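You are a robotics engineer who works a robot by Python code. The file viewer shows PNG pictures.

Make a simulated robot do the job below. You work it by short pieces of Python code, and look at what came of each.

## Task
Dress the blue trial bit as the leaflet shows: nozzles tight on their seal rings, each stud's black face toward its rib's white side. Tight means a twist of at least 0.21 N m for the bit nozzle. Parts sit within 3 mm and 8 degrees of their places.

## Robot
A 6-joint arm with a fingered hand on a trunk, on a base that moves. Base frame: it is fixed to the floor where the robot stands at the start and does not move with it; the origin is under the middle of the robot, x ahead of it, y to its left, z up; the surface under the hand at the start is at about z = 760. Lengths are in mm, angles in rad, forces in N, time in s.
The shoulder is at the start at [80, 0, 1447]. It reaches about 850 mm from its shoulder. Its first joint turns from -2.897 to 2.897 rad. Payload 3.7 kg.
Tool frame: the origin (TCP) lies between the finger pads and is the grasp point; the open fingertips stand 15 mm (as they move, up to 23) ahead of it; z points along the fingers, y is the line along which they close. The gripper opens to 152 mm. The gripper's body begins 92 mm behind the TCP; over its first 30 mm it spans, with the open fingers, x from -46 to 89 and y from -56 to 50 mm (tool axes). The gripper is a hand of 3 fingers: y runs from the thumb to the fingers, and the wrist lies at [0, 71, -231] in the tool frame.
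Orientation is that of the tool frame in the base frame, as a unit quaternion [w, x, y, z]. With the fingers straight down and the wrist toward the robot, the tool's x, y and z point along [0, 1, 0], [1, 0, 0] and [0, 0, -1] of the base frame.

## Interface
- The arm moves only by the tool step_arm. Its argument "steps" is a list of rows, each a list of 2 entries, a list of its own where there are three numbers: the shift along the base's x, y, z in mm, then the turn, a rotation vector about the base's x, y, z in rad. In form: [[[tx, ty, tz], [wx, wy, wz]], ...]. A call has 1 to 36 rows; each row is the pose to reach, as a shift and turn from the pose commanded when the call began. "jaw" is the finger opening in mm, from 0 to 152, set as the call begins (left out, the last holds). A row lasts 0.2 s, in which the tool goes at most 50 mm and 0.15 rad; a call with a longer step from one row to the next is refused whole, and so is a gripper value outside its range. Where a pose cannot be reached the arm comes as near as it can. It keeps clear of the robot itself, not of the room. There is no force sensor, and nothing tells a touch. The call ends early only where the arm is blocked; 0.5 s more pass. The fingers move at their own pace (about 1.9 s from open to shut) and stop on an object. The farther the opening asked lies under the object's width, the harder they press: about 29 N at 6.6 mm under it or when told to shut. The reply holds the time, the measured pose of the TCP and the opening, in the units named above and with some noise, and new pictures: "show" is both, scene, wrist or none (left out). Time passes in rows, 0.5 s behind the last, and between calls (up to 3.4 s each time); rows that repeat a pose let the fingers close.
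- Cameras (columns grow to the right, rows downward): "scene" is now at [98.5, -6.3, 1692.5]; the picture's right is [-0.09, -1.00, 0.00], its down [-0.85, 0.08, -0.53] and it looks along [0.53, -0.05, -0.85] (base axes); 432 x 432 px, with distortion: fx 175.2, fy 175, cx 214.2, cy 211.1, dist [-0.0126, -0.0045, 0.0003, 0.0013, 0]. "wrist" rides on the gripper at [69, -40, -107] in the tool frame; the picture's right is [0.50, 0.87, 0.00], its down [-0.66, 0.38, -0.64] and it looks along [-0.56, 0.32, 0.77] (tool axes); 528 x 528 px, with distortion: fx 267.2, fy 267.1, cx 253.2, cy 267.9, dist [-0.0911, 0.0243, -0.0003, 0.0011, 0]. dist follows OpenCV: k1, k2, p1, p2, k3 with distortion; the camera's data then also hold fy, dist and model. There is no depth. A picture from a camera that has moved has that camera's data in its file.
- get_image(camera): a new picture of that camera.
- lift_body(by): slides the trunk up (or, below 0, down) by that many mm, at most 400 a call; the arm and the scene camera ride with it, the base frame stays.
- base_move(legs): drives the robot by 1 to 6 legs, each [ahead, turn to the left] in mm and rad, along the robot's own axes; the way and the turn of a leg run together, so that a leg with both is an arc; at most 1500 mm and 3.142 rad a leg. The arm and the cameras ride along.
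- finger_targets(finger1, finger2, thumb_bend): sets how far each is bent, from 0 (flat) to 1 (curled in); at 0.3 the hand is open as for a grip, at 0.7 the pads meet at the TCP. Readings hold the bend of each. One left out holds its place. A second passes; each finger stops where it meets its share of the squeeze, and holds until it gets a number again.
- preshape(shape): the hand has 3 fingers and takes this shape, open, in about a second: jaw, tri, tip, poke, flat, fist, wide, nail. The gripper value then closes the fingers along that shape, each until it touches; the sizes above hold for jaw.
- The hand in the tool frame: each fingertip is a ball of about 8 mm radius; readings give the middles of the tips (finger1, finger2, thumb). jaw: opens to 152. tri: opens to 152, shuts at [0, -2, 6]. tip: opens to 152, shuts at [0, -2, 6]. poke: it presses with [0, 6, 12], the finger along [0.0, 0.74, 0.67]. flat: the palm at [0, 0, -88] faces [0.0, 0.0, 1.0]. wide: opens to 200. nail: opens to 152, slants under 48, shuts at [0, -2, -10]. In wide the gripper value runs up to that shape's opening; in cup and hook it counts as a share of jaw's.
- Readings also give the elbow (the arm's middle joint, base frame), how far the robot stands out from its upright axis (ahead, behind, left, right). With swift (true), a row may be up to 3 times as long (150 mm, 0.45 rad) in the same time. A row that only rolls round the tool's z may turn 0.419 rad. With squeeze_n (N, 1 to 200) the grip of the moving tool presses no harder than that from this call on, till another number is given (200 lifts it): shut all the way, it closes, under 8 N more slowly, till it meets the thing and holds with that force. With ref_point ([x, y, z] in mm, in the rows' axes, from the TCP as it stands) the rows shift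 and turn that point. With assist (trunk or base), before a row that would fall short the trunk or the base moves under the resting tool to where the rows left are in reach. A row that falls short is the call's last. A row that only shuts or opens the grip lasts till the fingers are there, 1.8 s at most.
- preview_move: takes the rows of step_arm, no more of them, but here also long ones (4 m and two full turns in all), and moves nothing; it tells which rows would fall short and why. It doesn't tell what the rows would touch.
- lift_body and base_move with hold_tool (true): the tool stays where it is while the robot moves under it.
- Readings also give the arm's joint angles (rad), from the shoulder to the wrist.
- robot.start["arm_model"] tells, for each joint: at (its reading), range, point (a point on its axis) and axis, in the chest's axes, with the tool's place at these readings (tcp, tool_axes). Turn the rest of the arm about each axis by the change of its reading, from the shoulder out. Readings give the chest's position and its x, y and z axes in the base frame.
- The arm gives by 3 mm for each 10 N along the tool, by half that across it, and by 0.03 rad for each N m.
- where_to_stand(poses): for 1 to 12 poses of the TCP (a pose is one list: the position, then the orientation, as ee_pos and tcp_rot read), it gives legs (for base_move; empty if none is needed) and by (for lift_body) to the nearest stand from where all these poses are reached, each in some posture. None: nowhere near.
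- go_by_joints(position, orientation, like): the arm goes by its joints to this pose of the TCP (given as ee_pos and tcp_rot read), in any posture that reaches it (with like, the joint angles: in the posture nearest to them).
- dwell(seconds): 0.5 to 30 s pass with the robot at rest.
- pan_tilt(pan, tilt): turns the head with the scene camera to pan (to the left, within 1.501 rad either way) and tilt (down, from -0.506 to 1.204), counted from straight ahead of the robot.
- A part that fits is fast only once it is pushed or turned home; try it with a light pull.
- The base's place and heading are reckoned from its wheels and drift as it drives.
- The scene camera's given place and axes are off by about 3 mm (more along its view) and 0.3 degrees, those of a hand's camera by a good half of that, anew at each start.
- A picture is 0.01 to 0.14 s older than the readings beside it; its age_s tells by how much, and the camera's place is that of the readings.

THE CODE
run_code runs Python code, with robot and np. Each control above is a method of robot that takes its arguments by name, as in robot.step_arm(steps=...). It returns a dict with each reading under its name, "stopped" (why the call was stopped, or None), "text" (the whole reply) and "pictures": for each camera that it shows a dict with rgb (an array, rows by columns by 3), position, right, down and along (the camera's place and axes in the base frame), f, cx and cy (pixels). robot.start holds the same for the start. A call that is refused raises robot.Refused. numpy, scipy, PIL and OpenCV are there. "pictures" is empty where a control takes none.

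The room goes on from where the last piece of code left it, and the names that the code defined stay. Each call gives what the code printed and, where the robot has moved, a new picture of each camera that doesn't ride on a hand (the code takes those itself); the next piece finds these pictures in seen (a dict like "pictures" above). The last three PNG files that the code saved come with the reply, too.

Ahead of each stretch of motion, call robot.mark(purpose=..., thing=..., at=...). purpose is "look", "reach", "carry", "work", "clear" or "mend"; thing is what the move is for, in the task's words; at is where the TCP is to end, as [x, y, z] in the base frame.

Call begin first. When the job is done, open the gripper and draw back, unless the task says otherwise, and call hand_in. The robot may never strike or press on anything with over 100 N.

Request:
begin()

```text
The code runs in /workdir/runs/start0.
clock: 0.0
ee_pos: [520.0, 126.8, 923.4]
tcp_rot: [-0.001, 0.707, 0.707, 0.0]
grip_width: 152.1
shape: jaw
bend: [0.3, 0.3, 0.3]
fingertips: [[72.6, 42.3, 6.0], [-72.7, 41.4, 6.2], [-0.1, -83.8, 6.3]]
joint angles: [-0.243, 0.855, 0.0, 0.478, 0.171, -2.011, 0.262]
elbow: [355.3, 66.2, 1247.8]
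trunk travel left (down, up): [-807.0, 33.0]
robot x, y, heading: [0.4, -1.6, -0.002]
stands out: [648.0, 268.0, 304.0, 304.0]
chest position: [-0.0, -1.0, 1447.0]
chest axes: [[1.0, 0.0, 0.0], [0.0, 1.0, 0.0], [0.0, 0.0, 1.0]]
head pan, tilt: [-0.094, 1.016]
at 0 s; pictures: scene
```

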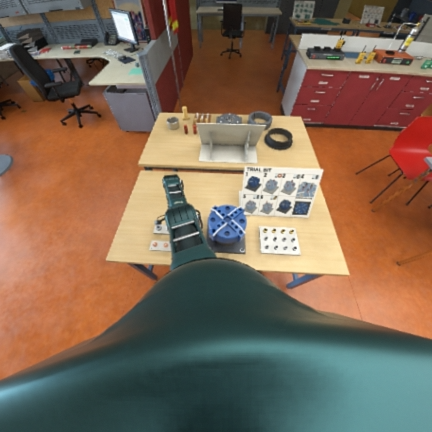

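```python
from PIL import Image
import cv2
print({k:v for k,v in robot.start.items() if k not in('pictures','text')})
s=robot.get_image(camera='scene'); w=robot.get_image(camera='wrist')
print(s['text']); print(w['text'])
S=s['pictures']['scene']; W=w['pictures']['wrist']
print({k:v for k,v in S.items() if k!='rgb'}); print({k:v for k,v in W.items() if k!='rgb'})
Image.fromarray(S['rgb'][140:290,120:340]).resize((1320,900),Image.LANCZOS).save('a.png')
Image.fromarray(W['rgb']).resize((1056,1056),Image.LANCZOS).save('b.png')
```

```text
{'stopped': None, 'clock': 0.0, 'ee_pos': [520.0, 126.8, 923.4], 'tcp_rot': [-0.001, 0.707, 0.707, 0.0], 'grip_width': 152.1, 'shape': 'jaw', 'bend': [0.3, 0.3, 0.3], 'fingertips': [[72.6, 42.3, 6.0], [-72.7, 41.4, 6.2], [-0.1, -83.8, 6.3]], 'joint angles': [-0.243, 0.855, 0.0, 0.478, 0.171, -2.011, 0.262], 'elbow': [355.3, 66.2, 1247.8], 'trunk travel left (down, up)': [-807.0, 33.0], 'robot x, y, heading': [0.4, -1.6, -0.002], 'stands out': [648.0, 268.0, 304.0, 304.0], 'chest position': [-0.0, -1.0, 1447.0], 'chest axes': [[1.0, 0.0, 0.0], [0.0, 1.0, 0.0], [0.0, 0.0, 1.0]], 'head pan, tilt': [-0.094, 1.016], 'arm_model': {'at': [-0.2426, 0.85451, 0.0, 0.4777, 0.17157, -2.0101, 0.26093], 'range': [[-2.86234, 2.86234], [-1.15192, 2.16421], [0.0, 0.0], [0.03491, 2.56563], [-2.86234, 2.86234], [-2.00713, 0.95993], [-3.00197, 3.00197]], 'point': [[79.9, -0.1, 98.3], [79.9, -0.1, 0.1], [154.9, 18.5, -67.2], [352.2, 67.3, -197.6], [423.1, 84.9, -251.4], [591.0, 126.5, -293.5], [546.0, 126.5, -347.1]], 'axis': [[0.0, 0.0, -1.0], [0.2403, -0.9707, 0.0], [0.0, 0.0, 0.0], [0.2403, -0.9707, 0.0], [0.9432, 0.2335, -0.2363], [0.1976, -0.9661, -0.1659], [-0.6428, 0.0001, -0.766]], 'slides': [False, False, False, False, False, False, False], 'tcp': [520.3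, 126.5, -524.0], 'tool_axes': [[0.0001, 1.0, 0.0001], [1.0, -0.0001, 0.0], [0.0, 0.0001, -1.0]]}}
taken
taken
{'position': array([  98.5,   -6.3, 1692.5]), 'right': array([-0.0934, -0.9956,  0.    ]), 'down': array([-0.846 ,  0.0794, -0.5273]), 'along': array([ 0.525 , -0.0493, -0.8497]), 'f': 175.2, 'cx': 214.2, 'cy': 211.1, 'fy': 175.0, 'dist': array([-0.0126, -0.0045,  0.0003,  0.0013,  0.    ]), 'model': 'radial', 'age_s': 0.102}
{'position': array([ 479.7,  196.7, 1028.8]), 'right': array([8.657e-01, 5.005e-01, 7.000e-04]), 'down': array([ 0.3823, -0.6621,  0.6445]), 'along': array([ 0.3231, -0.5578, -0.7645]), 'f': 267.2, 'cx': 253.2, 'cy': 267.9, 'fy': 267.1, 'dist': array([-0.0911,  0.0243, -0.0003,  0.0011,  0.    ]), 'model': 'radial', 'age_s': 0.086}
at 0 s; pictures: a.png, b.png
```

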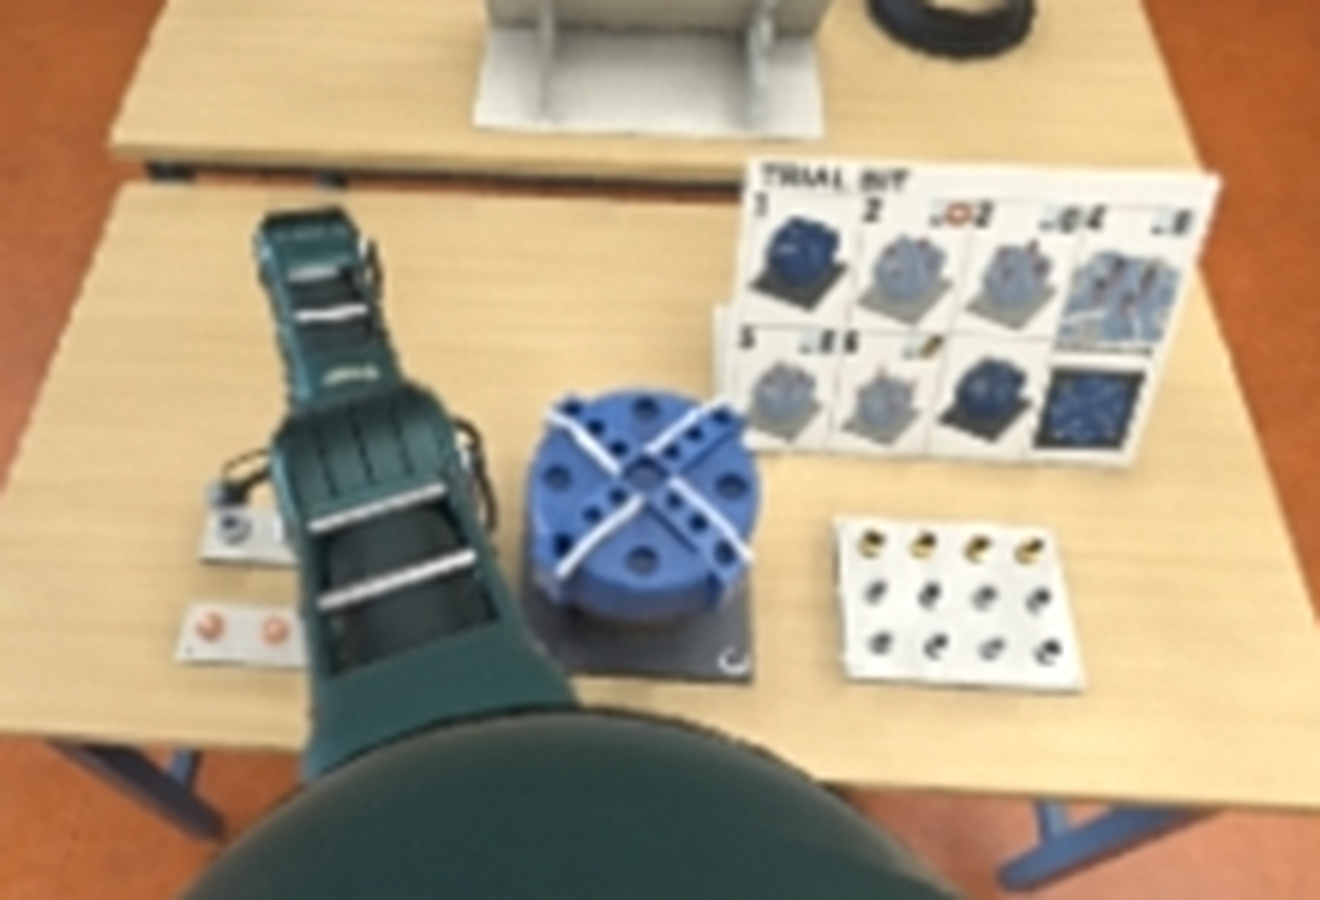

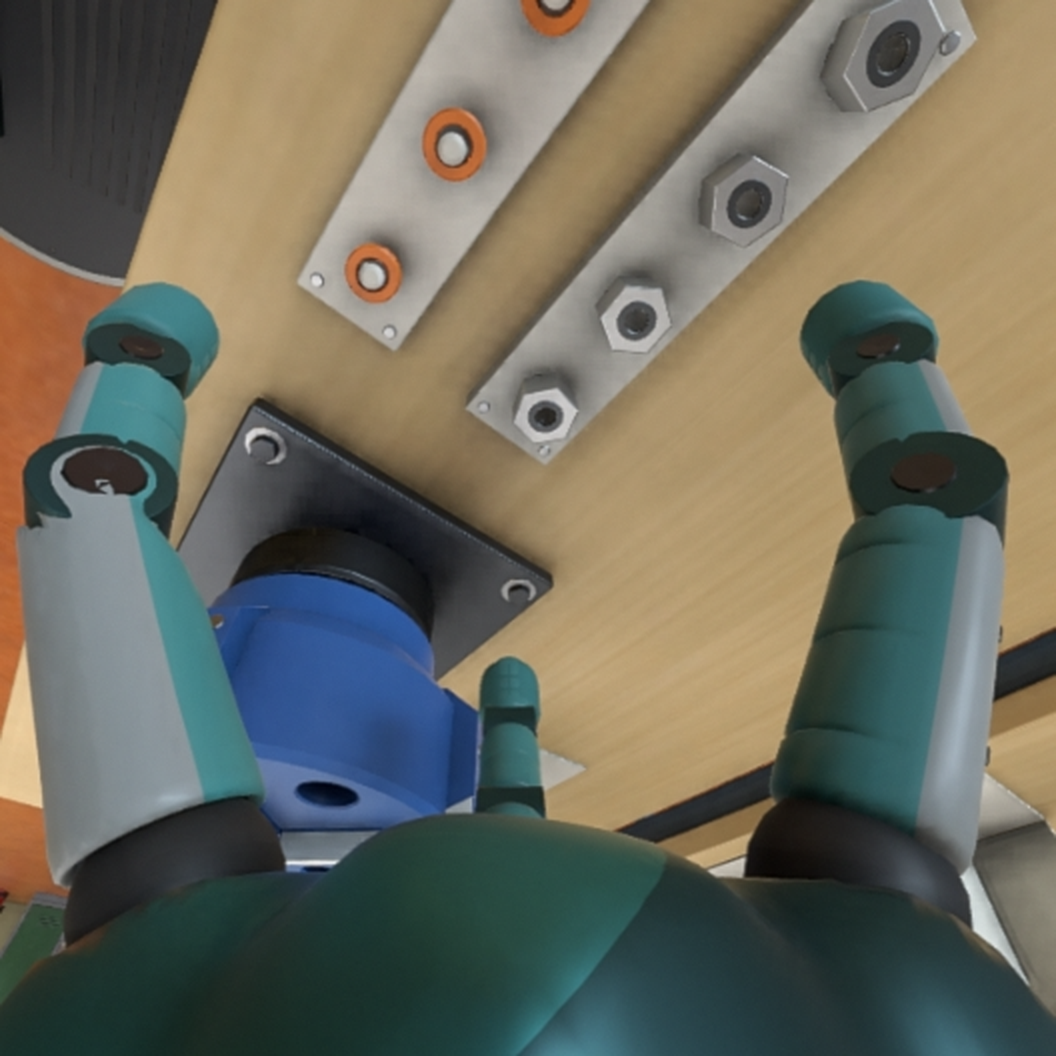

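```python
from scipy.spatial.transform import Rotation as Rot, Slerp
np.set_printoptions(precision=3,suppress=True,linewidth=150)
def K(P): return np.array([[P['f'],0,P['cx']],[0,P['fy'],P['cy']],[0,0,1.]])
def RC(P): return np.array([P['right'],P['down'],P['along']],float).T
def ray(P,uv):
    uv=np.array(uv,float).reshape(-1,1,2)
    n=cv2.undistortPointsIter(uv,K(P),np.array(P['dist'],float),None,None,(3,50,1e-9)).reshape(-1,2)
    d=np.c_[n,np.ones(len(n))]@RC(P).T
    return d/np.linalg.norm(d,axis=1)[:,None]
def onz(P,uv,z):
    d=ray(P,uv); o=np.array(P['position'],float)
    return (o+d*((z-o[2])/d[:,2])[:,None]).squeeze()
def proj(P,X):
    X=np.array(X,float).reshape(-1,3); c=(X-P['position'])@RC(P)
    x=c[:,0]/c[:,2]; y=c[:,1]/c[:,2]; k1,k2,p1,p2,k3=P['dist']; r=x*x+y*y
    f=1+k1*r+k2*r*r+k3*r**3
    xd=x*f+2*p1*x*y+p2*(r+2*x*x); yd=y*f+p1*(r+2*y*y)+2*p2*x*y
    return np.c_[P['f']*xd+P['cx'],P['fy']*yd+P['cy']].squeeze()
def tri(obs):
    A=np.zeros((3,3));b=np.zeros(3)
    for P,uv in obs:
        d=ray(P,uv)[0];M=np.eye(3)-np.outer(d,d);A+=M;b+=M@P['position']
    X=np.linalg.solve(A,b)
    return X,[proj(P,X)-uv for P,uv in obs]
def avg(cam,n=6):
    ps=[robot.get_image(camera=cam)['pictures'][cam] for i in range(n)]
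    P=dict(ps[-1]); P['rgb']=np.mean([p['rgb'] for p in ps],0).round().astype(np.uint8)
    for k in('position','right','down','along'): P[k]=np.mean([p[k] for p in ps],0)
    return P
S0=avg('scene',10); W0=avg('wrist',6)
def sc(u,v): return (120+(u+.5)/6-.5,140+(v+.5)/6-.5)
def w2(u,v): return ((u+.5)/2-.5,(v+.5)/2-.5)
for n,p in dict(trayTL=(835,518),trayTR=(1052,528),trayBR=(1083,688),trayBL=(847,678),leafBL=(718,445),leafBR=(1135,465),plateBR=(753,682),ring0=(210,627),ring1=(275,630),noz0=(235,527)).items():
    print(n,onz(S0,sc(*p),765))
for z in(850,880,900,920): print('bit',z,onz(S0,sc(645,472),z), 'leafTL',onz(S0,sc(750,158),z),onz(S0,sc(1220,175),z))
for n,p in dict(r3=(373,273),r2=(454,146),r1=(554,5),n3=(546,415),n2=(636,319),n1=(747,203),n0=(893,55),plate1=(260,402),plate2=(552,580)).items():
    print(n,onz(W0,w2(*p),770),onz(W0,w2(*p),785))
Image.fromarray(S0['rgb'][160:225,235:328]).resize((93*14,65*14),Image.BICUBIC).save('a.png')
print(robot.get_image(camera='wrist').keys())
```

```text
trayTL [ 544.057 -312.964  765.   ]
trayTR [ 513.207 -522.961  765.   ]
trayBR [ 354.042 -497.191  765.   ]
trayBL [ 383.474 -287.04   765.   ]
leafBL [ 637.954 -212.205  765.   ]
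leafBR [ 574.76  -631.522  765.   ]
plateBR [ 387.816 -201.577  765.   ]
ring0 [486.397 292.301 765.   ]
ring1 [477.869 231.603 765.   ]
noz0 [589.216 276.459 765.   ]
bit 850 [ 566.123 -121.616  850.   ] leafTL [ 957.598 -292.706  850.   ] [ 884.144 -810.974  850.   ]
bit 880 [ 549.471 -117.51   880.   ] leafTL [ 927.007 -282.508  880.   ] [ 856.168 -782.321  880.   ]
bit 900 [ 538.371 -114.772  900.   ] leafTL [ 906.613 -275.709  900.   ] [ 837.518 -763.219  900.   ]
bit 920 [ 527.27  -112.035  920.   ] leafTL [ 886.219 -268.91   920.   ] [ 818.868 -744.117  920.   ]
r3 [457.444 113.33  770.   ] [458.734 118.162 785.   ]
r2 [467.391 175.428 770.   ] [468.104 176.66  785.   ]
r1 [478.73  231.992 770.   ] [478.786 229.947 785.   ]
n3 [564.728  91.655 770.   ] [559.8    97.744 785.   ]
n2 [574.426 156.52  770.   ] [568.936 158.849 785.   ]
n1 [584.522 221.029 770.   ] [578.447 219.619 785.   ]
n0 [596.065 286.351 770.   ] [589.32  281.155 785.   ]
plate1 [427.956  23.107 770.   ] [430.955  33.168 785.   ]
plate2 [635.178 -10.494 770.   ] [626.167   1.515 785.   ]
dict_keys(['stopped', 'text', 'taken', 'pictures'])
at 0 s; pictures: a.png
```

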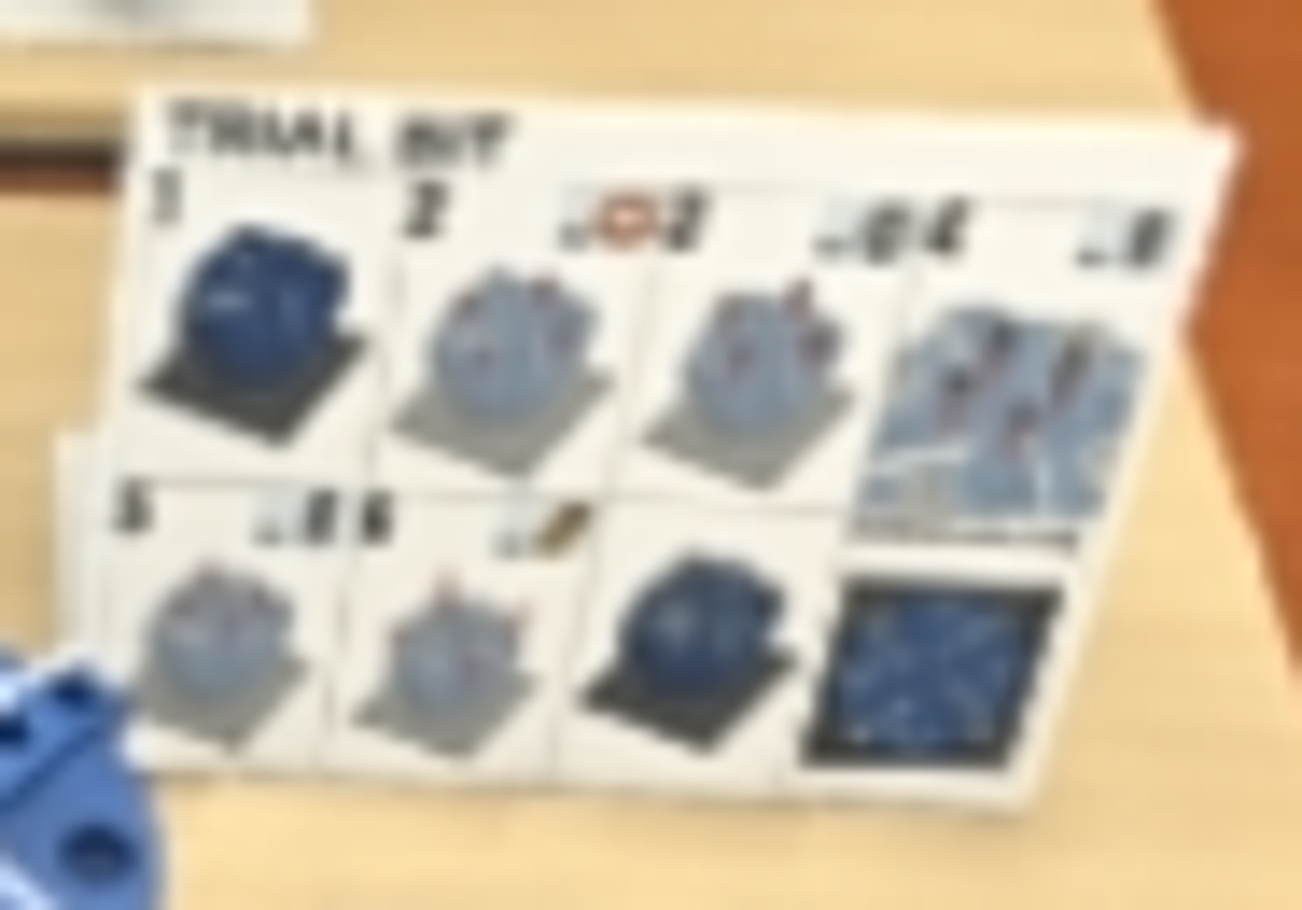

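```python
from scipy.optimize import least_squares
print(tri([(S0,sc(557,477)),(W0,w2(327,793))]))
print(tri([(S0,sc(275,630)),(W0,w2(554,5))]))
print(tri([(S0,sc(235,527)),(W0,w2(893,55))]))
AM=robot.start['arm_model']; JI=[0,1,3,4,5,6]
q0=np.array(AM['at'])[JI]; JR=np.array(AM['range'])[JI]; JP=np.array(AM['point'])[JI]; JA=np.array(AM['axis'])[JI]
JA=JA/np.linalg.norm(JA,axis=1)[:,None]
T0=np.array(AM['tcp']); R0=Rot.from_matrix(np.array(AM['tool_axes']).T).as_matrix()
def rod(a,t):
    Kx=np.array([[0,-a[2],a[1]],[a[2],0,-a[0]],[-a[1],a[0],0]]); return np.eye(3)+np.sin(t)*Kx+(1-np.cos(t))*Kx@Kx
def fk(q,chest=(0,0,1447)):
    R=np.eye(3);t=np.zeros(3)
    for i in range(6):
        Ri=rod(JA[i],q[i]-q0[i]); ti=JP[i]-Ri@JP[i]
        t=R@ti+t; R=R@Ri
    return R@T0+t+np.array(chest), R@R0
def ik(p,R,qs,chest=(0,0,1447)):
    def f(q):
        a,b=fk(q,chest); return np.r_[(a-p),200*Rot.from_matrix(b@R.T).as_rotvec()]
    r=least_squares(f,np.clip(qs,JR[:,0]+1e-4,JR[:,1]-1e-4),bounds=(JR[:,0],JR[:,1]),max_nfev=60)
    return r.x,np.linalg.norm(r.fun)
RD=np.array([[0,1,0],[1,0,0],[0,0,-1.]])
def Rz(d): return rod(np.array([0,0,1.]),np.radians(d))
def Ry(d): return rod(np.array([0,1,0.]),np.radians(d))
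def Rx(d): return rod(np.array([1,0,0.]),np.radians(d))
def yawrange(p,h,cx=0,cy=0):
    out=[]
    for sg in(-1,1):
        q,e=ik(np.array(p,float),RD,q0,(cx,cy,h)); last=None
        if e>1: out.append(('no0',round(e)));continue
        for y in range(0,200,10):
            q,e=ik(np.array(p,float),Rz(sg*y)@RD,q,(cx,cy,h))
            if e>1: break
            last=sg*y
        out.append(last)
    return out
for h in(1480,1447,1400,1350,1300,1250,1200):
    print(h,[yawrange(p,h) for p in([510,-105,950],[460,115,775],[590,280,780],[450,-400,780],[400,-480,780])])
```

```text
(array([525.3  , -37.382, 929.934]), [array([-0.005, -0.259]), array([-1.064, -1.035])])
(array([478.811, 232.636, 762.484]), [array([-0.059,  0.021]), array([-0.165,  0.708])])
(array([599.355, 285.852, 753.814]), [array([-0.943, -0.548]), array([-9.754,  5.251])])
1480 [[('no0', 7), ('no0', 7)], [('no0', 41), ('no0', 41)], [('no0', 137), ('no0', 137)], [('no0', 109), ('no0', 109)], [('no0', 124), ('no0', 124)]]
1447 [[('no0', 19), ('no0', 19)], [('no0', 24), ('no0', 24)], [('no0', 120), ('no0', 120)], [('no0', 93), ('no0', 93)], [('no0', 108), ('no0', 108)]]
1400 [[('no0', 30), ('no0', 30)], [('no0', 2), ('no0', 2)], [('no0', 100), ('no0', 100)], [('no0', 72), ('no0', 72)], [('no0', 86), ('no0', 86)]]
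1350 [[('no0', 51), ('no0', 51)], [('no0', 11), ('no0', 11)], [('no0', 81), ('no0', 81)], [('no0', 52), ('no0', 52)], [('no0', 67), ('no0', 67)]]
1300 [[('no0', 80), ('no0', 80)], [('no0', 36), ('no0', 36)], [('no0', 65), ('no0', 65)], [('no0', 36), ('no0', 36)], [('no0', 50), ('no0', 50)]]
1250 [[('no0', 109), ('no0', 109)], [('no0', 50), ('no0', 50)], [('no0', 52), ('no0', 52)], [('no0', 22), ('no0', 22)], [('no0', 37), ('no0', 37)]]
1200 [[('no0', 137), ('no0', 137)], [('no0', 71), ('no0', 71)], [('no0', 42), ('no0', 42)], [('no0', 11), ('no0', 11)], [('no0', 26), ('no0', 26)]]
at 0 s; pictures: none, as the robot has not moved
```

```python
def ikall(p,R,chest=(0,0,1447)):
    # wrist-centre based seeds
    sols=[]
    w=np.array(p)+R@np.array([0,71,-231.])-np.array(chest)
    a=-np.arctan2(w[1],w[0]-80)
    for s4,s5,s6 in[(0,-1.5,0),(0,-1,2.5),(0,-1,-2.5),(1.5,-1,1.5),(-1.5,-1,-1.5),(1.5,-1,-1.5),(-1.5,-1,1.5),(2.5,0.5,0),(-2.5,0.5,0),(0,0.5,2.5),(0,0.5,-2.5)]:
        q,e=ik(np.array(p,float),R,np.array([a,0.5,1.0,s4,s5,s6]),chest)
        if e<0.5 and not any(np.abs(q-s).max()<0.05 for s in sols): sols.append(q)
    return sols
import time
t=time.time()
for p,h in(([510,-105,950],1447),([510,-105,950],1300),([460,115,775],1300),([450,-400,780],1300)):
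    print(p,h)
    for y in range(-180,180,30):
        print('  ',y,[np.round(q,2).tolist() for q in ikall(p,Rz(y)@RD,(0,0,h))])
print(time.time()-t)
```

```text
[510, -105, 950] 1447
   -180 [[0.28, 0.24, 1.67, 0.19, -1.25, 2.86]]
   -150 [[0.36, 0.3, 1.59, 0.53, -1.43, 2.3]]
   -120 [[0.4, 0.4, 1.43, 0.7, -1.69, 1.83]]
   -90 [[0.39, 0.52, 1.23, 0.7, -1.95, 1.38]]
   -60 []
   -30 []
   0 []
   30 []
   60 [[0.09, 0.53, 1.21, -0.69, -1.98, -1.34]]
   90 [[0.08, 0.41, 1.41, -0.7, -1.71, -1.8]]
   120 [[0.11, 0.31, 1.58, -0.55, -1.45, -2.26]]
   150 [[0.19, 0.25, 1.67, -0.23, -1.26, -2.81]]
[510, -105, 950] 1300
   -180 [[0.28, 0.44, 1.99, 0.18, -1.75, 2.95]]
   -150 [[0.36, 0.48, 1.9, 0.55, -1.85, 2.55]]
   -120 []
   -90 []
   -60 []
   -30 []
   0 []
   30 []
   60 []
   90 []
   120 [[0.11, 0.49, 1.89, -0.57, -1.87, -2.52]]
   150 [[0.19, 0.44, 1.99, -0.22, -1.75, -2.92]]
[460, 115, 775] 1300
   -180 [[-0.36, 0.1, 1.76, -0.24, -1.21, -2.78]]
   -150 [[-0.24, 0.1, 1.77, 0.19, -1.19, 2.85]]
   -120 [[-0.15, 0.16, 1.69, 0.53, -1.39, 2.28]]
   -90 [[-0.12, 0.25, 1.55, 0.7, -1.68, 1.81]]
   -60 [[-0.13, 0.37, 1.38, 0.7, -1.96, 1.38]]
   -30 []
   0 []
   30 []
   60 []
   90 [[-0.45, 0.38, 1.36, -0.68, -1.99, -1.32]]
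   120 [[-0.47, 0.27, 1.53, -0.71, -1.71, -1.76]]
   150 [[-0.44, 0.17, 1.68, -0.56, -1.42, -2.21]]
[450, -400, 780] 1300
   -180 [[0.93, 0.67, 0.87, 0.6, -1.15, 2.07]]
   -150 [[0.95, 0.97, 0.24, 0.74, -1.24, 1.4]]
   -120 []
   -90 []
   -60 []
   -30 []
   0 []
   30 []
   60 [[0.7, 0.86, 0.49, -0.72, -1.29, -1.55]]
   90 [[0.73, 0.65, 0.91, -0.56, -1.12, -2.16]]
   120 [[0.79, 0.57, 1.06, -0.2, -0.95, -2.83]]
   150 [[0.87, 0.57, 1.05, 0.27, -0.97, 2.72]]
8.150223731994629
at 0 s; pictures: none, as the robot has not moved
```

```python
def s14(u,v): return (235+(u+.5)/14-.5,160+(v+.5)/14-.5)
def lf(x):
    BR=np.array([x[0],x[1],765]); a=x[2]; e=np.array([np.sin(a),np.cos(a),0]); n=np.array([np.cos(a),-np.sin(a),0])
    up=n*np.sin(x[3])+np.array([0,0,np.cos(x[3])])
    return BR,BR+up*x[4],BR+up*x[4]+e*x[5],BR+e*x[5]
def f(x):
    c=lf(x); return np.r_[proj(S0,c[0])-s14(1030,808),proj(S0,c[1])-s14(1240,130),proj(S0,c[2])-s14(137,88),(proj(S0,c[3])-s14(72,765))*.3]
r=least_squares(f,[575,-630,0.15,0.6,290,410]); print(r.x,r.fun,np.array(lf(r.x)))
LC=np.array(lf(r.x))
# hand camera in the tool frame
rs=robot.start; 
def quatR(q): return Rot.from_quat([q[1],q[2],q[3],q[0]]).as_matrix()
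Rt=quatR(rs['tcp_rot']); CAMR=Rt.T@RC(W0); CAMP=Rt.T@(W0['position']-np.array(rs['ee_pos'])); print(CAMR,CAMP)
def fakecam(p,R):
    P=dict(W0); C=R@CAMR; P['position']=np.array(p)+R@CAMP; P['right'],P['down'],P['along']=C.T; return P
cen=LC.mean(0); nrm=np.cross(LC[1]-LC[0],LC[3]-LC[0]); nrm/=np.linalg.norm(nrm); print(cen,nrm)
for yaw,tilt in((50,20),(50,30),(45,25)):
  R=Rz(-8)@Ry(-tilt)@Rz(yaw+8)@RD
  cp=cen+nrm*255+np.array([0,0,30]); p=cp-R@CAMP
  print(yaw,tilt,p,proj(fakecam(p,R),LC).round().tolist(),ikall(p,R))
```

```text
[ 574.016 -627.227    0.144    0.537  297.282  419.69 ] [ 0.008 -0.011 -0.007  0.001  0.029  0.    -0.112  0.033] [[ 574.016 -627.227  765.   ]
 [ 724.592 -648.994 1020.401]
 [ 784.637 -233.622 1020.401]
 [ 634.061 -211.855  765.   ]]
[[ 0.501 -0.661 -0.559]
 [ 0.866  0.381  0.324]
 [-0.001 -0.646  0.763]] [  70.049  -40.449 -105.244]
[ 679.326 -430.424  892.701] [-0.85   0.123  0.512]
50 20 [ 572.982 -417.453  981.955] [[61.0, 108.0], [69.0, 380.0], [457.0, 373.0], [452.0, 94.0]] []
50 30 [ 583.55  -418.938 1002.479] [[35.0, 42.0], [76.0, 333.0], [447.0, 325.0], [477.0, 23.0]] [array([ 0.68 ,  0.924,  0.595, -0.478, -1.161, -1.283])]
45 25 [ 577.234 -425.155  991.75 ] [[59.0, 98.0], [99.0, 364.0], [479.0, 337.0], [471.0, 37.0]] []
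at 0 s; pictures: none, as the robot has not moved
```

```python
from scipy.interpolate import PchipInterpolator
from scipy.spatial.transform import RotationSpline
ST=dict(p=np.array([520.3,126.5,923.0]),R=RD.copy(),last=robot.start)
def Q(R):
    q=Rot.from_matrix(R).as_quat(); return [q[3],q[0],q[1],q[2]]
def path(wps,v=45,w=0.14,p0=None,R0=None,ease=True):
    """smooth path through waypoints (p,R); returns list of poses"""
    ps=[ST['p'] if p0 is None else p0]+[np.array(a,float) for a,b in wps]; Rs=[ST['R'] if R0 is None else R0]+[b for a,b in wps]
    ts=[0]
    for i in range(1,len(ps)):
        ts.append(ts[-1]+max(np.linalg.norm(ps[i]-ps[i-1])/v,Rot.from_matrix(Rs[i]@Rs[i-1].T).magnitude()/w,1e-3))
    fp=PchipInterpolator(ts,np.array(ps)); sl=Slerp(ts,Rot.from_matrix(np.array(Rs)))
    tt=np.linspace(0,ts[-1],600); PP=fp(tt); RR=sl(tt)
    ds=np.maximum(np.linalg.norm(np.diff(PP,axis=0),axis=1)/v,(RR[1:]*RR[:-1].inv()).magnitude()/w)+1e-9
    s=np.r_[0,np.cumsum(ds)]
    if ease and s[-1]>2.5:
        n=int(np.ceil(s[-1]+0.8)); wts=np.ones(n); wts[0]=0.65; wts[-1]=0.55
    else:
        n=max(1,int(np.ceil(s[-1]-1e-6))); wts=np.ones(n)
    u=np.cumsum(wts)/wts.sum()*s[-1]; t=np.clip(np.interp(u,s,tt),0,ts[-1])
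    return [(fp(x),sl(x).as_matrix()) for x in t]
def rows(poses,p0=None,R0=None):
    p0=ST['p'] if p0 is None else p0; R0=ST['R'] if R0 is None else R0
    return [[(np.array(p)-p0).round(3).tolist(),Rot.from_matrix(R@R0.T).as_rotvec().round(5).tolist()] for p,R in poses]
def qnow(): return np.array(ST['last']['joint angles'])[JI]
def chest(): return np.array(ST['last']['chest position'])
def chk(poses,q=None,ch=None,pr=True):
    q=qnow() if q is None else q; ch=chest() if ch is None else ch; worst=0; mg=9
    for p,R in poses:
        q2,e=ik(p,R,q,ch); worst=max(worst,e); m=np.minimum(q2-JR[:,0],JR[:,1]-q2); mg=min(mg,m.min())
        if pr: print(p.round(),q2.round(2),round(e,1))
        q=q2
    return worst,mg,q
def go(poses,**kw):
    r=robot.step_arm(steps=rows(poses),**kw); ST['last']=r
    ST['p']=np.array(poses[-1][0],float); ST['R']=poses[-1][1].copy()
    ep=np.array(r['ee_pos'])-ST['p']; er=np.degrees(Rot.from_matrix(quatR(r['tcp_rot'])@ST['R'].T).as_rotvec())
    print('t',r['clock'],'pos',r['ee_pos'],'err',ep.round(1),er.round(1),'grip',r['grip_width'],'q',np.round(qnow(),2),'chest',r['chest position'][2],'STOP: '+r['text'] if r['stopped'] else '')
    return r
Rleaf=Rz(-8)@Ry(-27)@Rz(63)@RD; pleaf=cen+nrm*255+np.array([0,0,30])-Rleaf@CAMP
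Rb=Ry(-14)@Rz(28)@RD; pb=np.array([535,-35,1045.])
A=path([([535,105,1010],Ry(-12)@Rz(10)@RD),(pb,Rb)])
B=path([([560,-220,1050],Rz(-4)@Ry(-22)@Rz(50)@RD),(pleaf,Rleaf)],p0=pb,R0=Rb)
print(chk(A+B)); print(robot.preview_move(steps=rows(A+B))['text'])
print(proj(fakecam(pb,Rb),[[514,-107,935],[614,-107,935],[414,-107,935],[514,-7,935],[514,-207,935]]))
```

```text
[525. 125. 948.] [-0.25  0.93  0.39  0.14 -2.01  0.23] 13.6
[532. 117. 987.] [-0.25  1.05  0.26  0.07 -2.01  0.16] 34.0
[ 535.  101. 1014.] [-0.24  1.19  0.03 -0.01 -1.92  0.06] 51.0
[ 535.   66. 1031.] [-0.19  1.22  0.03 -0.12 -1.96 -0.09] 61.1
[ 535.   27. 1040.] [-0.12  1.23  0.03 -0.2  -1.98 -0.24] 68.5
[ 535.  -13. 1044.] [-0.04  1.23  0.03 -0.28 -1.96 -0.39] 73.3
[ 535.  -35. 1045.] [-0.    1.24  0.03 -0.32 -1.94 -0.46] 74.9
[ 539.  -62. 1047.] [ 0.05  1.24  0.03 -0.37 -1.91 -0.55] 76.4
[ 545. -104. 1049.] [ 0.12  1.25  0.03 -0.43 -1.84 -0.67] 77.4
[ 550. -146. 1050.] [ 0.2   1.25  0.03 -0.48 -1.75 -0.79] 76.9
[ 556. -188. 1050.] [ 0.28  1.26  0.03 -0.52 -1.64 -0.9 ] 74.8
[ 561. -229. 1050.] [ 0.36  1.26  0.03 -0.54 -1.53 -1.  ] 70.2
[ 566. -271. 1045.] [ 0.43  1.26  0.03 -0.55 -1.42 -1.06] 60.4
[ 571. -312. 1035.] [ 0.5   1.24  0.03 -0.56 -1.28 -1.11] 48.1
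[ 575. -352. 1021.] [ 0.57  1.22  0.03 -0.57 -1.14 -1.14] 33.3
[ 580. -390. 1005.] [ 0.63  1.18  0.03 -0.6  -0.99 -1.15] 16.0
[ 582. -412.  996.] [ 0.66  1.16  0.03 -0.62 -0.9  -1.15] 5.4
(np.float64(77.40836039744138), np.float64(6.938893903907228e-18), array([ 0.659,  1.163,  0.035, -0.619, -0.901, -1.153]))
would fall short: row 1, 2, 3, 4, 5, 6, 7, 8, 9, 10, 11, 12, 13, 14, 15, 16, 17 (row 1: joint 5 at its end (1 is at the shoulder); short by 25.0 mm and 0.052 rad; another posture of the arm reaches the last pose; with assist the robot looks for a place from which the rows are in reach)
fingertips at the last pose, as now bent (base frame): [[554.0, -336.0, 970.0], [659.0, -418.0, 1029.0], [540.0, -481.0, 973.0]]
[[145.792 176.713]
 [220.049 243.206]
 [  9.158  53.932]
 [251.233 100.115]
 [ 73.17  233.433]]
at 0 s; pictures: scene
```

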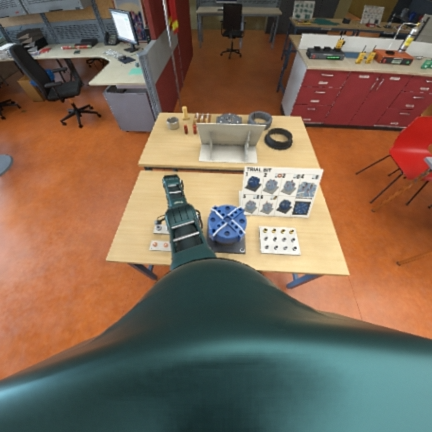

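```python
def jpath(qs,v=45,w=0.14,ch=None):
    ch=chest() if ch is None else ch
    qs=np.array(qs); ts=np.r_[0,np.cumsum(np.linalg.norm(np.diff(qs,axis=0),axis=1))]
    f=PchipInterpolator(ts,qs); tt=np.linspace(0,ts[-1],40)[1:]
    return [fk(f(t),ch) for t in tt]
TIPS=np.array([[73,42,6],[-73,42,6],[0,-84,6.]])
for yaw,tilt,p in((35,22,[560,-20,1050]),(40,25,[570,-30,1055]),(45,22,[550,-60,1050]),(50,18,[545,-70,1045])):
    R=Ry(-tilt)@Rz(yaw)@RD; print(yaw,tilt,ikall(p,R),proj(fakecam(p,R),[[514,-107,935],[614,-107,935],[414,-107,935],[514,-7,935],[514,-207,935]]).round().tolist())
Rleaf=Rz(-8)@Ry(-29)@Rz(63)@RD; pleaf=cen+nrm*255+np.array([0,0,30])-Rleaf@CAMP; print(pleaf,ikall(pleaf,Rleaf),proj(fakecam(pleaf,Rleaf),LC))
```

```text
35 22 [] [[86.0, 130.0], [175.0, 211.0], [-268.0, -190.0], [211.0, 49.0], [1.0, 191.0]]
40 25 [] [[79.0, 83.0], [170.0, 185.0], [-1120.0, -1242.0], [228.0, 3.0], [-28.0, 145.0]]
45 22 [] [[152.0, 92.0], [209.0, 195.0], [-126.0, -404.0], [307.0, 40.0], [31.0, 139.0]]
50 18 [] [[181.0, 100.0], [220.0, 206.0], [42.0, -268.0], [335.0, 69.0], [51.0, 133.0]]
[ 583.583 -411.817 1000.316] [array([ 0.666,  0.879,  0.678, -0.497, -1.16 , -1.357])] [[ 29.037  24.133]
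 [ 50.79  326.722]
 [423.053 339.297]
 [464.735  55.886]]
at 0 s; pictures: none, as the robot has not moved
```

```python
ql=ikall(pleaf,Rleaf)[0]; qa=qnow()
qv=np.array([-0.17,0.93,0.50,0.0,-1.62,-0.1]); qv2=np.array([0.25,0.95,0.60,-0.3,-1.45,-0.8])
wps=jpath([qa,qv,qv2,ql]); wps[-1]=(pleaf,Rleaf)
A=path(wps)
for p,R in A: print(p.round(),(p+TIPS@R.T).round().tolist(), round(np.degrees(np.arccos(-R[2,2]))))
print(chk(A,pr=False)); print(robot.preview_move(steps=rows(A))['text'])
```

```text
[544. 129. 926.] [[584.0, 203.0, 925.0], [588.0, 57.0, 922.0], [460.0, 127.0, 913.0]] 5
[580. 131. 932.] [[616.0, 207.0, 938.0], [628.0, 62.0, 932.0], [499.0, 126.0, 909.0]] 12
[617. 129. 943.] [[648.0, 206.0, 955.0], [668.0, 62.0, 947.0], [540.0, 120.0, 910.0]] 19
[651. 119. 957.] [[676.0, 199.0, 972.0], [706.0, 56.0, 967.0], [580.0, 106.0, 914.0]] 26
[679.  98. 969.] [[694.0, 180.0, 985.0], [738.0, 41.0, 985.0], [613.0, 77.0, 921.0]] 31
[697.  60. 979.] [[705.0, 143.0, 993.0], [760.0, 8.0, 1001.0], [637.0, 32.0, 928.0]] 33
[708.  18. 988.] [[711.0, 102.0, 998.0], [773.0, -30.0, 1014.0], [651.0, -15.0, 936.0]] 34
[714. -25. 995.] [[713.0, 59.0, 1002.0], [779.0, -69.0, 1024.0], [658.0, -62.0, 943.0]] 35
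[ 715.  -69. 1001.] [[711.0, 15.0, 1005.0], [782.0, -109.0, 1032.0], [661.0, -110.0, 950.0]] 35
[ 712. -112. 1006.] [[706.0, -28.0, 1007.0], [780.0, -149.0, 1040.0], [661.0, -158.0, 957.0]] 35
[ 707. -156. 1011.] [[698.0, -72.0, 1008.0], [776.0, -189.0, 1047.0], [657.0, -205.0, 964.0]] 35
[ 698. -199. 1015.] [[686.0, -116.0, 1007.0], [768.0, -228.0, 1052.0], [651.0, -252.0, 970.0]] 34
[ 685. -241. 1016.] [[670.0, -159.0, 1004.0], [756.0, -265.0, 1054.0], [639.0, -298.0, 974.0]] 34
[ 669. -282. 1015.] [[651.0, -201.0, 999.0], [741.0, -302.0, 1053.0], [624.0, -342.0, 976.0]] 33
[ 648. -321. 1012.] [[628.0, -241.0, 992.0], [722.0, -337.0, 1050.0], [605.0, -384.0, 977.0]] 32
[ 625. -358. 1008.] [[602.0, -280.0, 985.0], [700.0, -370.0, 1045.0], [583.0, -424.0, 977.0]] 31
[ 599. -394. 1003.] [[574.0, -317.0, 977.0], [675.0, -402.0, 1040.0], [558.0, -462.0, 977.0]] 30
[ 584. -412. 1000.] [[556.0, -337.0, 973.0], [660.0, -418.0, 1036.0], [543.0, -482.0, 977.0]] 29
(np.float64(2.063812157337593e-11), np.float64(0.061378914604766965), array([ 0.665,  0.875,  0.686, -0.496, -1.164, -1.358]))
every row is in reach
fingertips at the last pose, as now bent (base frame): [[556.0, -337.0, 973.0], [660.0, -418.0, 1036.0], [543.0, -482.0, 976.0]]
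at 0 s; pictures: scene
```

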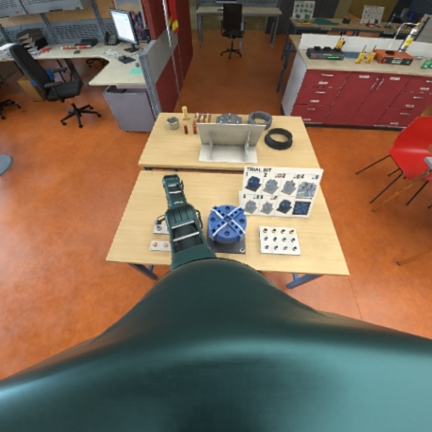

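```python
BITC=np.array([514,-107.]); BITZ=950
Le=(LC[3]-LC[0]); LW=np.linalg.norm(Le); Le=Le/LW; Lu=(LC[1]-LC[0]); LH=np.linalg.norm(Lu); Lu=Lu/LH
def clear(X):
    X=np.atleast_2d(X)
    r=np.linalg.norm(X[:,:2]-BITC,axis=1)-112; dz=X[:,2]-BITZ
    db=np.where((r>0)&(dz>0),np.hypot(r,dz),np.maximum(r,dz))
    d=X-LC[0]; a=np.clip(d@Le,0,LW); b=np.clip(d@Lu,0,LH); dl=np.linalg.norm(d-a[:,None]*Le-b[:,None]*Lu,axis=1)
    return np.c_[db,dl,X[:,2]-775]
HOPEN=np.array([[73,42,6],[-73,42,6],[0,-84,6.],[0,0,-60],[69,-40,-107]])
def plan(qa,qb,pts=HOPEN,marg=(55,70,40),N=14,ch=None,init=None):
    ch=chest() if ch is None else ch
    Q0=np.linspace(qa,qb,N+2)[1:-1] if init is None else init
    def f(x):
        Qs=np.vstack([qa,x.reshape(N,6),qb]); F=[fk(q,ch) for q in Qs]; P=np.array([a for a,b in F])
        c=[np.maximum(0,np.array(marg)-clear(a+pts@b.T)).ravel()*0.03 for a,b in F[1:-1]]
        return np.r_[np.diff(Qs,axis=0).ravel(),2*np.diff(Qs,2,axis=0).ravel(),np.diff(P,axis=0).ravel()/300,np.diff(P,2,axis=0).ravel()/120,np.concatenate(c)]
    lo=JR[:,0]+0.03; hi=JR[:,1]-0.03; lo=lo.copy(); lo[2]=0.3
    r=least_squares(f,np.clip(Q0,lo+1e-3,hi-1e-3).ravel(),bounds=(np.tile(lo,N),np.tile(hi,N)),max_nfev=40)
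    return np.vstack([qa,r.x.reshape(N,6),qb])
t=time.time(); Qs=plan(qa,ql); print(time.time()-t)
wps=jpath(Qs); wps[-1]=(pleaf,Rleaf); A=path(wps)
for p,R in A: print(p.round(),clear(p+HOPEN@R.T).min(0).round(), round(np.degrees(np.arccos(-R[2,2]))))
print(chk(A,pr=False)); print(robot.preview_move(steps=rows(A))['text'])
```

```text
5.986521005630493
[545. 116. 934.] [ 55. 290. 148.] 4
[582. 100. 951.] [ 64. 269. 157.] 10
[617.  81. 971.] [ 75. 249. 168.] 16
[650.  60. 991.] [ 61. 227. 180.] 22
[ 680.   35. 1011.] [ 55. 204. 193.] 27
[ 704.    3. 1029.] [ 54. 176. 205.] 32
[ 719.  -37. 1042.] [ 55. 142. 213.] 36
[ 725.  -80. 1049.] [ 59. 111. 217.] 38
[ 724. -124. 1052.] [ 67.  84. 220.] 39
[ 718. -168. 1053.] [ 82.  70. 222.] 39
[ 708. -211. 1051.] [103.  70. 223.] 39
[ 693. -252. 1048.] [118.  70. 223.] 38
[ 674. -292. 1041.] [107.  69. 221.] 37
[ 652. -329. 1032.] [100.  69. 216.] 35
[ 627. -363. 1020.] [101.  74. 211.] 33
[ 600. -395. 1007.] [113.  85. 205.] 30
[ 584. -412. 1000.] [124.  91. 198.] 29
(np.float64(3.384137257412996e-13), np.float64(0.01643203496753287), array([ 0.665,  0.875,  0.686, -0.496, -1.164, -1.358]))
every row is in reach
fingertips at the last pose, as now bent (base frame): [[556.0, -337.0, 973.0], [660.0, -418.0, 1036.0], [543.0, -482.0, 976.0]]
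at 0 s; pictures: scene
```

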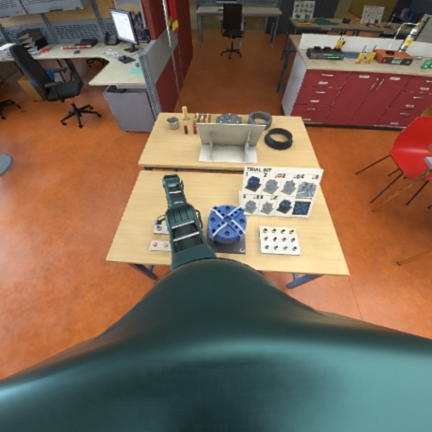

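```python
robot.mark(purpose='look',thing='leaflet',at=pleaf.round().tolist())
go(A)
W1=avg('wrist',10); S1=avg('scene',8)
Image.fromarray(W1['rgb']).resize((1056,1056),Image.LANCZOS).save('a.png')
def rect(P,o,e,u,w,h,s):
    a,b=np.meshgrid(np.arange(int(w*s))/s,np.arange(int(h*s))/s)
    X=np.array(o)+a[...,None]*np.array(e)+b[...,None]*np.array(u)
    m=proj(P,X.reshape(-1,3)).reshape(a.shape+(2,)).astype(np.float32)
    return cv2.remap(P['rgb'],m[...,0],m[...,1],cv2.INTER_CUBIC)
Image.fromarray(rect(W1,LC[2]+Le*10+Lu*10,-Le,-Lu,440,317,3.6)).save('b.png')
```

```text
t 4.0 pos [583.7, -411.1, 999.7] err [ 0.1  0.7 -0.6] [ 0.1  0.1 -0.2] grip 152.1 q [ 0.66  0.87  0.69 -0.5  -1.17 -1.35] chest 1447.0
at 4 s; pictures: scene, a.png, b.png
```

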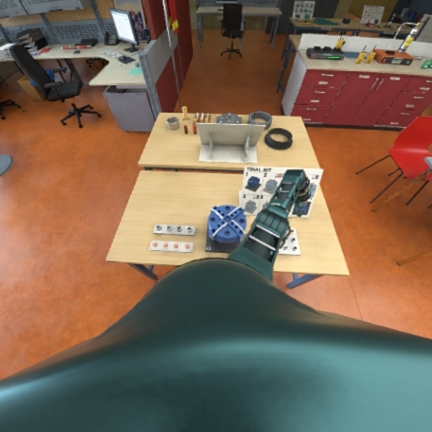

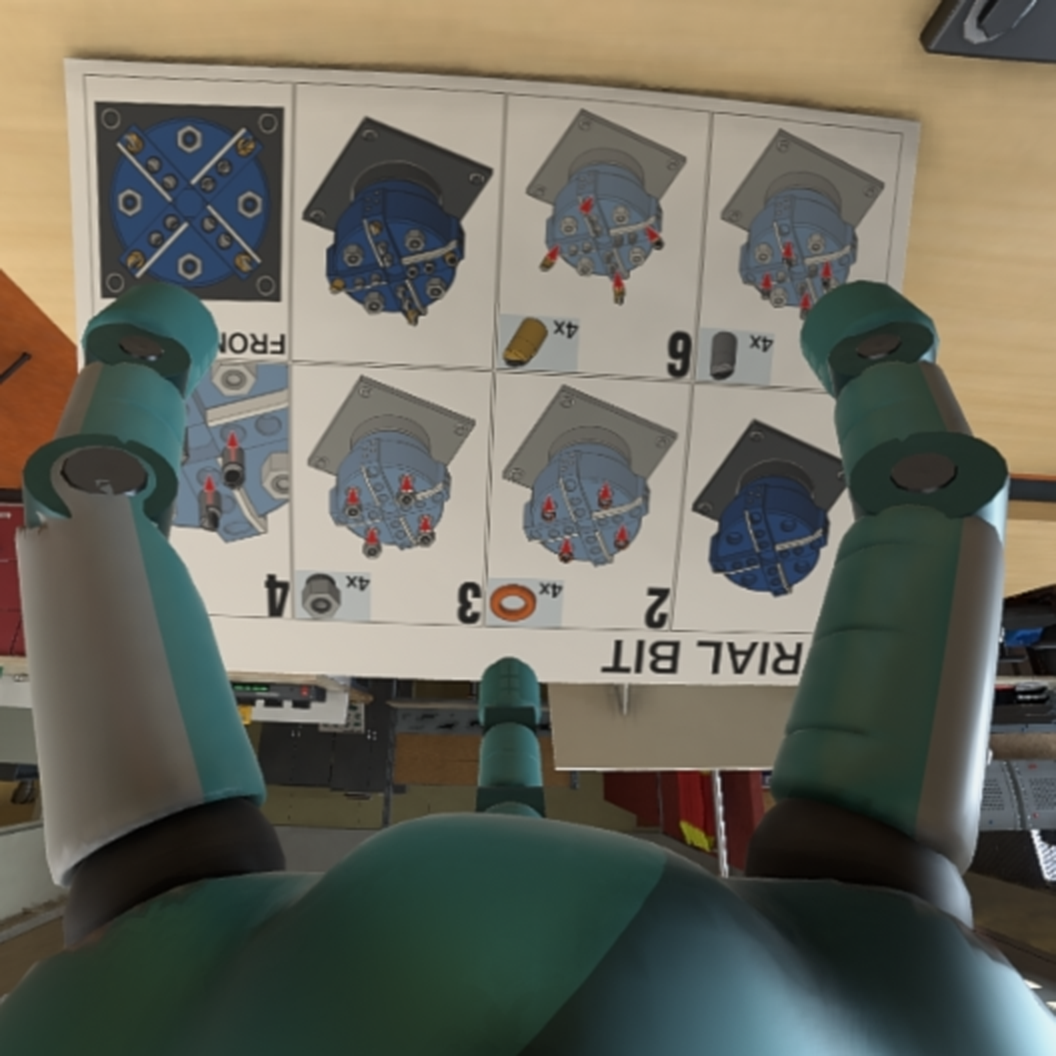

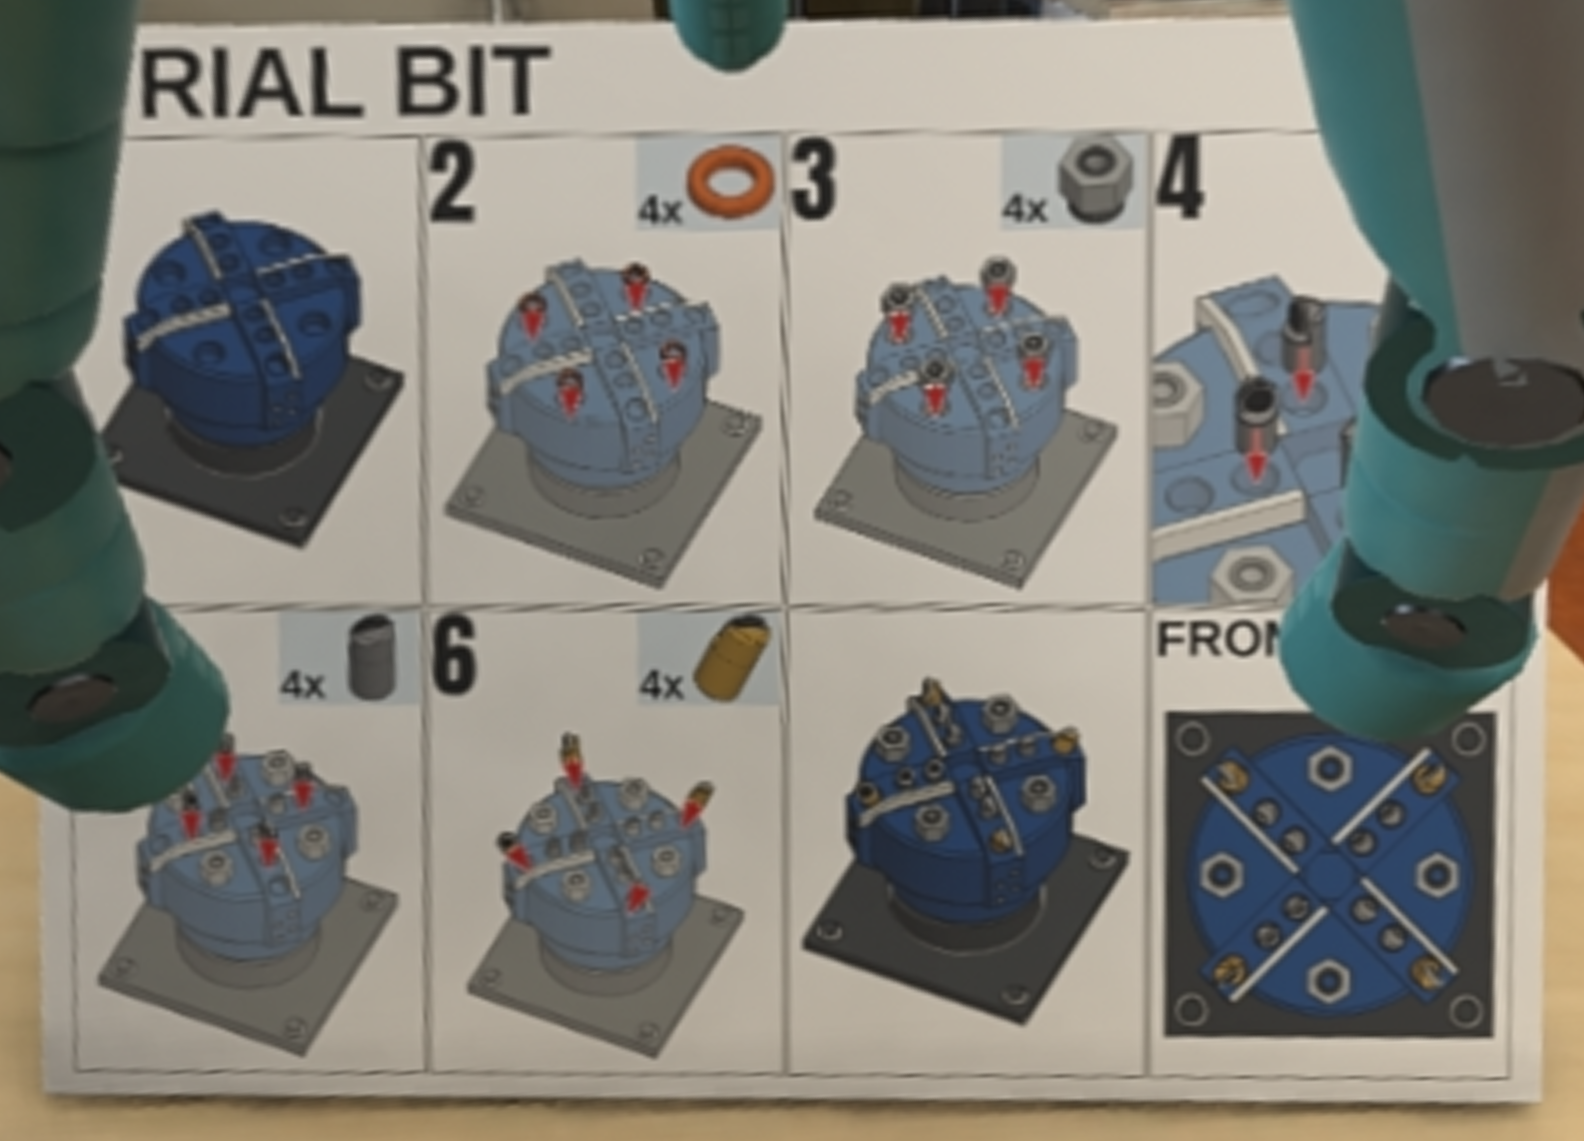

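```python
o=LC[2]+Le*10+Lu*10
im1=rect(W1,o-Le*315-Lu*190,-Le,-Lu,105,105,8); im2=rect(W1,o-Le*305-Lu*65,-Le,-Lu,105,105,8)
Image.fromarray(np.hstack([im1,im2])).save('a.png')
Image.fromarray(S1['rgb'][195:265,140:260]).resize((1440,840),Image.BICUBIC).save('b.png')
def span(p,ch,y0,tilt=0,step=5):
    Rf=lambda y:Rz(y)@RD@Rx(tilt)
    s=ikall(p,Rf(y0),ch); s=[a for a in s if a[2]>0.25]
    if not s: return None
    out=[]
    for sg in(-1,1):
        q=s[0]; y=y0
        while abs(y-y0)<400:
            q2,e=ik(np.array(p,float),Rf(y+sg*step),q,ch)
            if e>0.3 or q2[2]<0.25: break
            q=q2;y+=sg*step
        out.append(y)
    return out
for tilt in (0,-10,10):
  for h in(1480,1400,1330):
    print(tilt,h,[(d,span([80+d,0,945],(0,0,h),130,tilt)) for d in(370,420,450,480,520)])
```

```text
0 1480 [(370, [75, 170]), (420, [65, 170]), (450, [35, 170]), (480, [55, 170]), (520, [90, 170])]
0 1400 [(370, [100, 170]), (420, [90, 170]), (450, [85, 170]), (480, [75, 170]), (520, [55, 170])]
0 1330 [(370, [120, 170]), (420, [110, 170]), (450, [100, 170]), (480, [95, 170]), (520, [80, 170])]
-10 1480 [(370, [70, 170]), (420, [55, 170]), (450, [45, 170]), (480, [-170, 170]), (520, [75, 170])]
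-10 1400 [(370, [100, 170]), (420, [90, 170]), (450, [85, 170]), (480, [75, 170]), (520, [50, 170])]
-10 1330 [(370, [130, 165]), (420, [115, 170]), (450, [110, 170]), (480, [100, 170]), (520, [85, 170])]
10 1480 [(370, [80, 175]), (420, [65, 175]), (450, [60, 175]), (480, [80, 175]), (520, [100, 175])]
10 1400 [(370, [95, 170]), (420, [90, 170]), (450, [85, 170]), (480, [75, 170]), (520, [80, 170])]
10 1330 [(370, [110, 170]), (420, [105, 170]), (450, [100, 170]), (480, [90, 170]), (520, [80, 170])]
at 4 s; pictures: a.png, b.png
```

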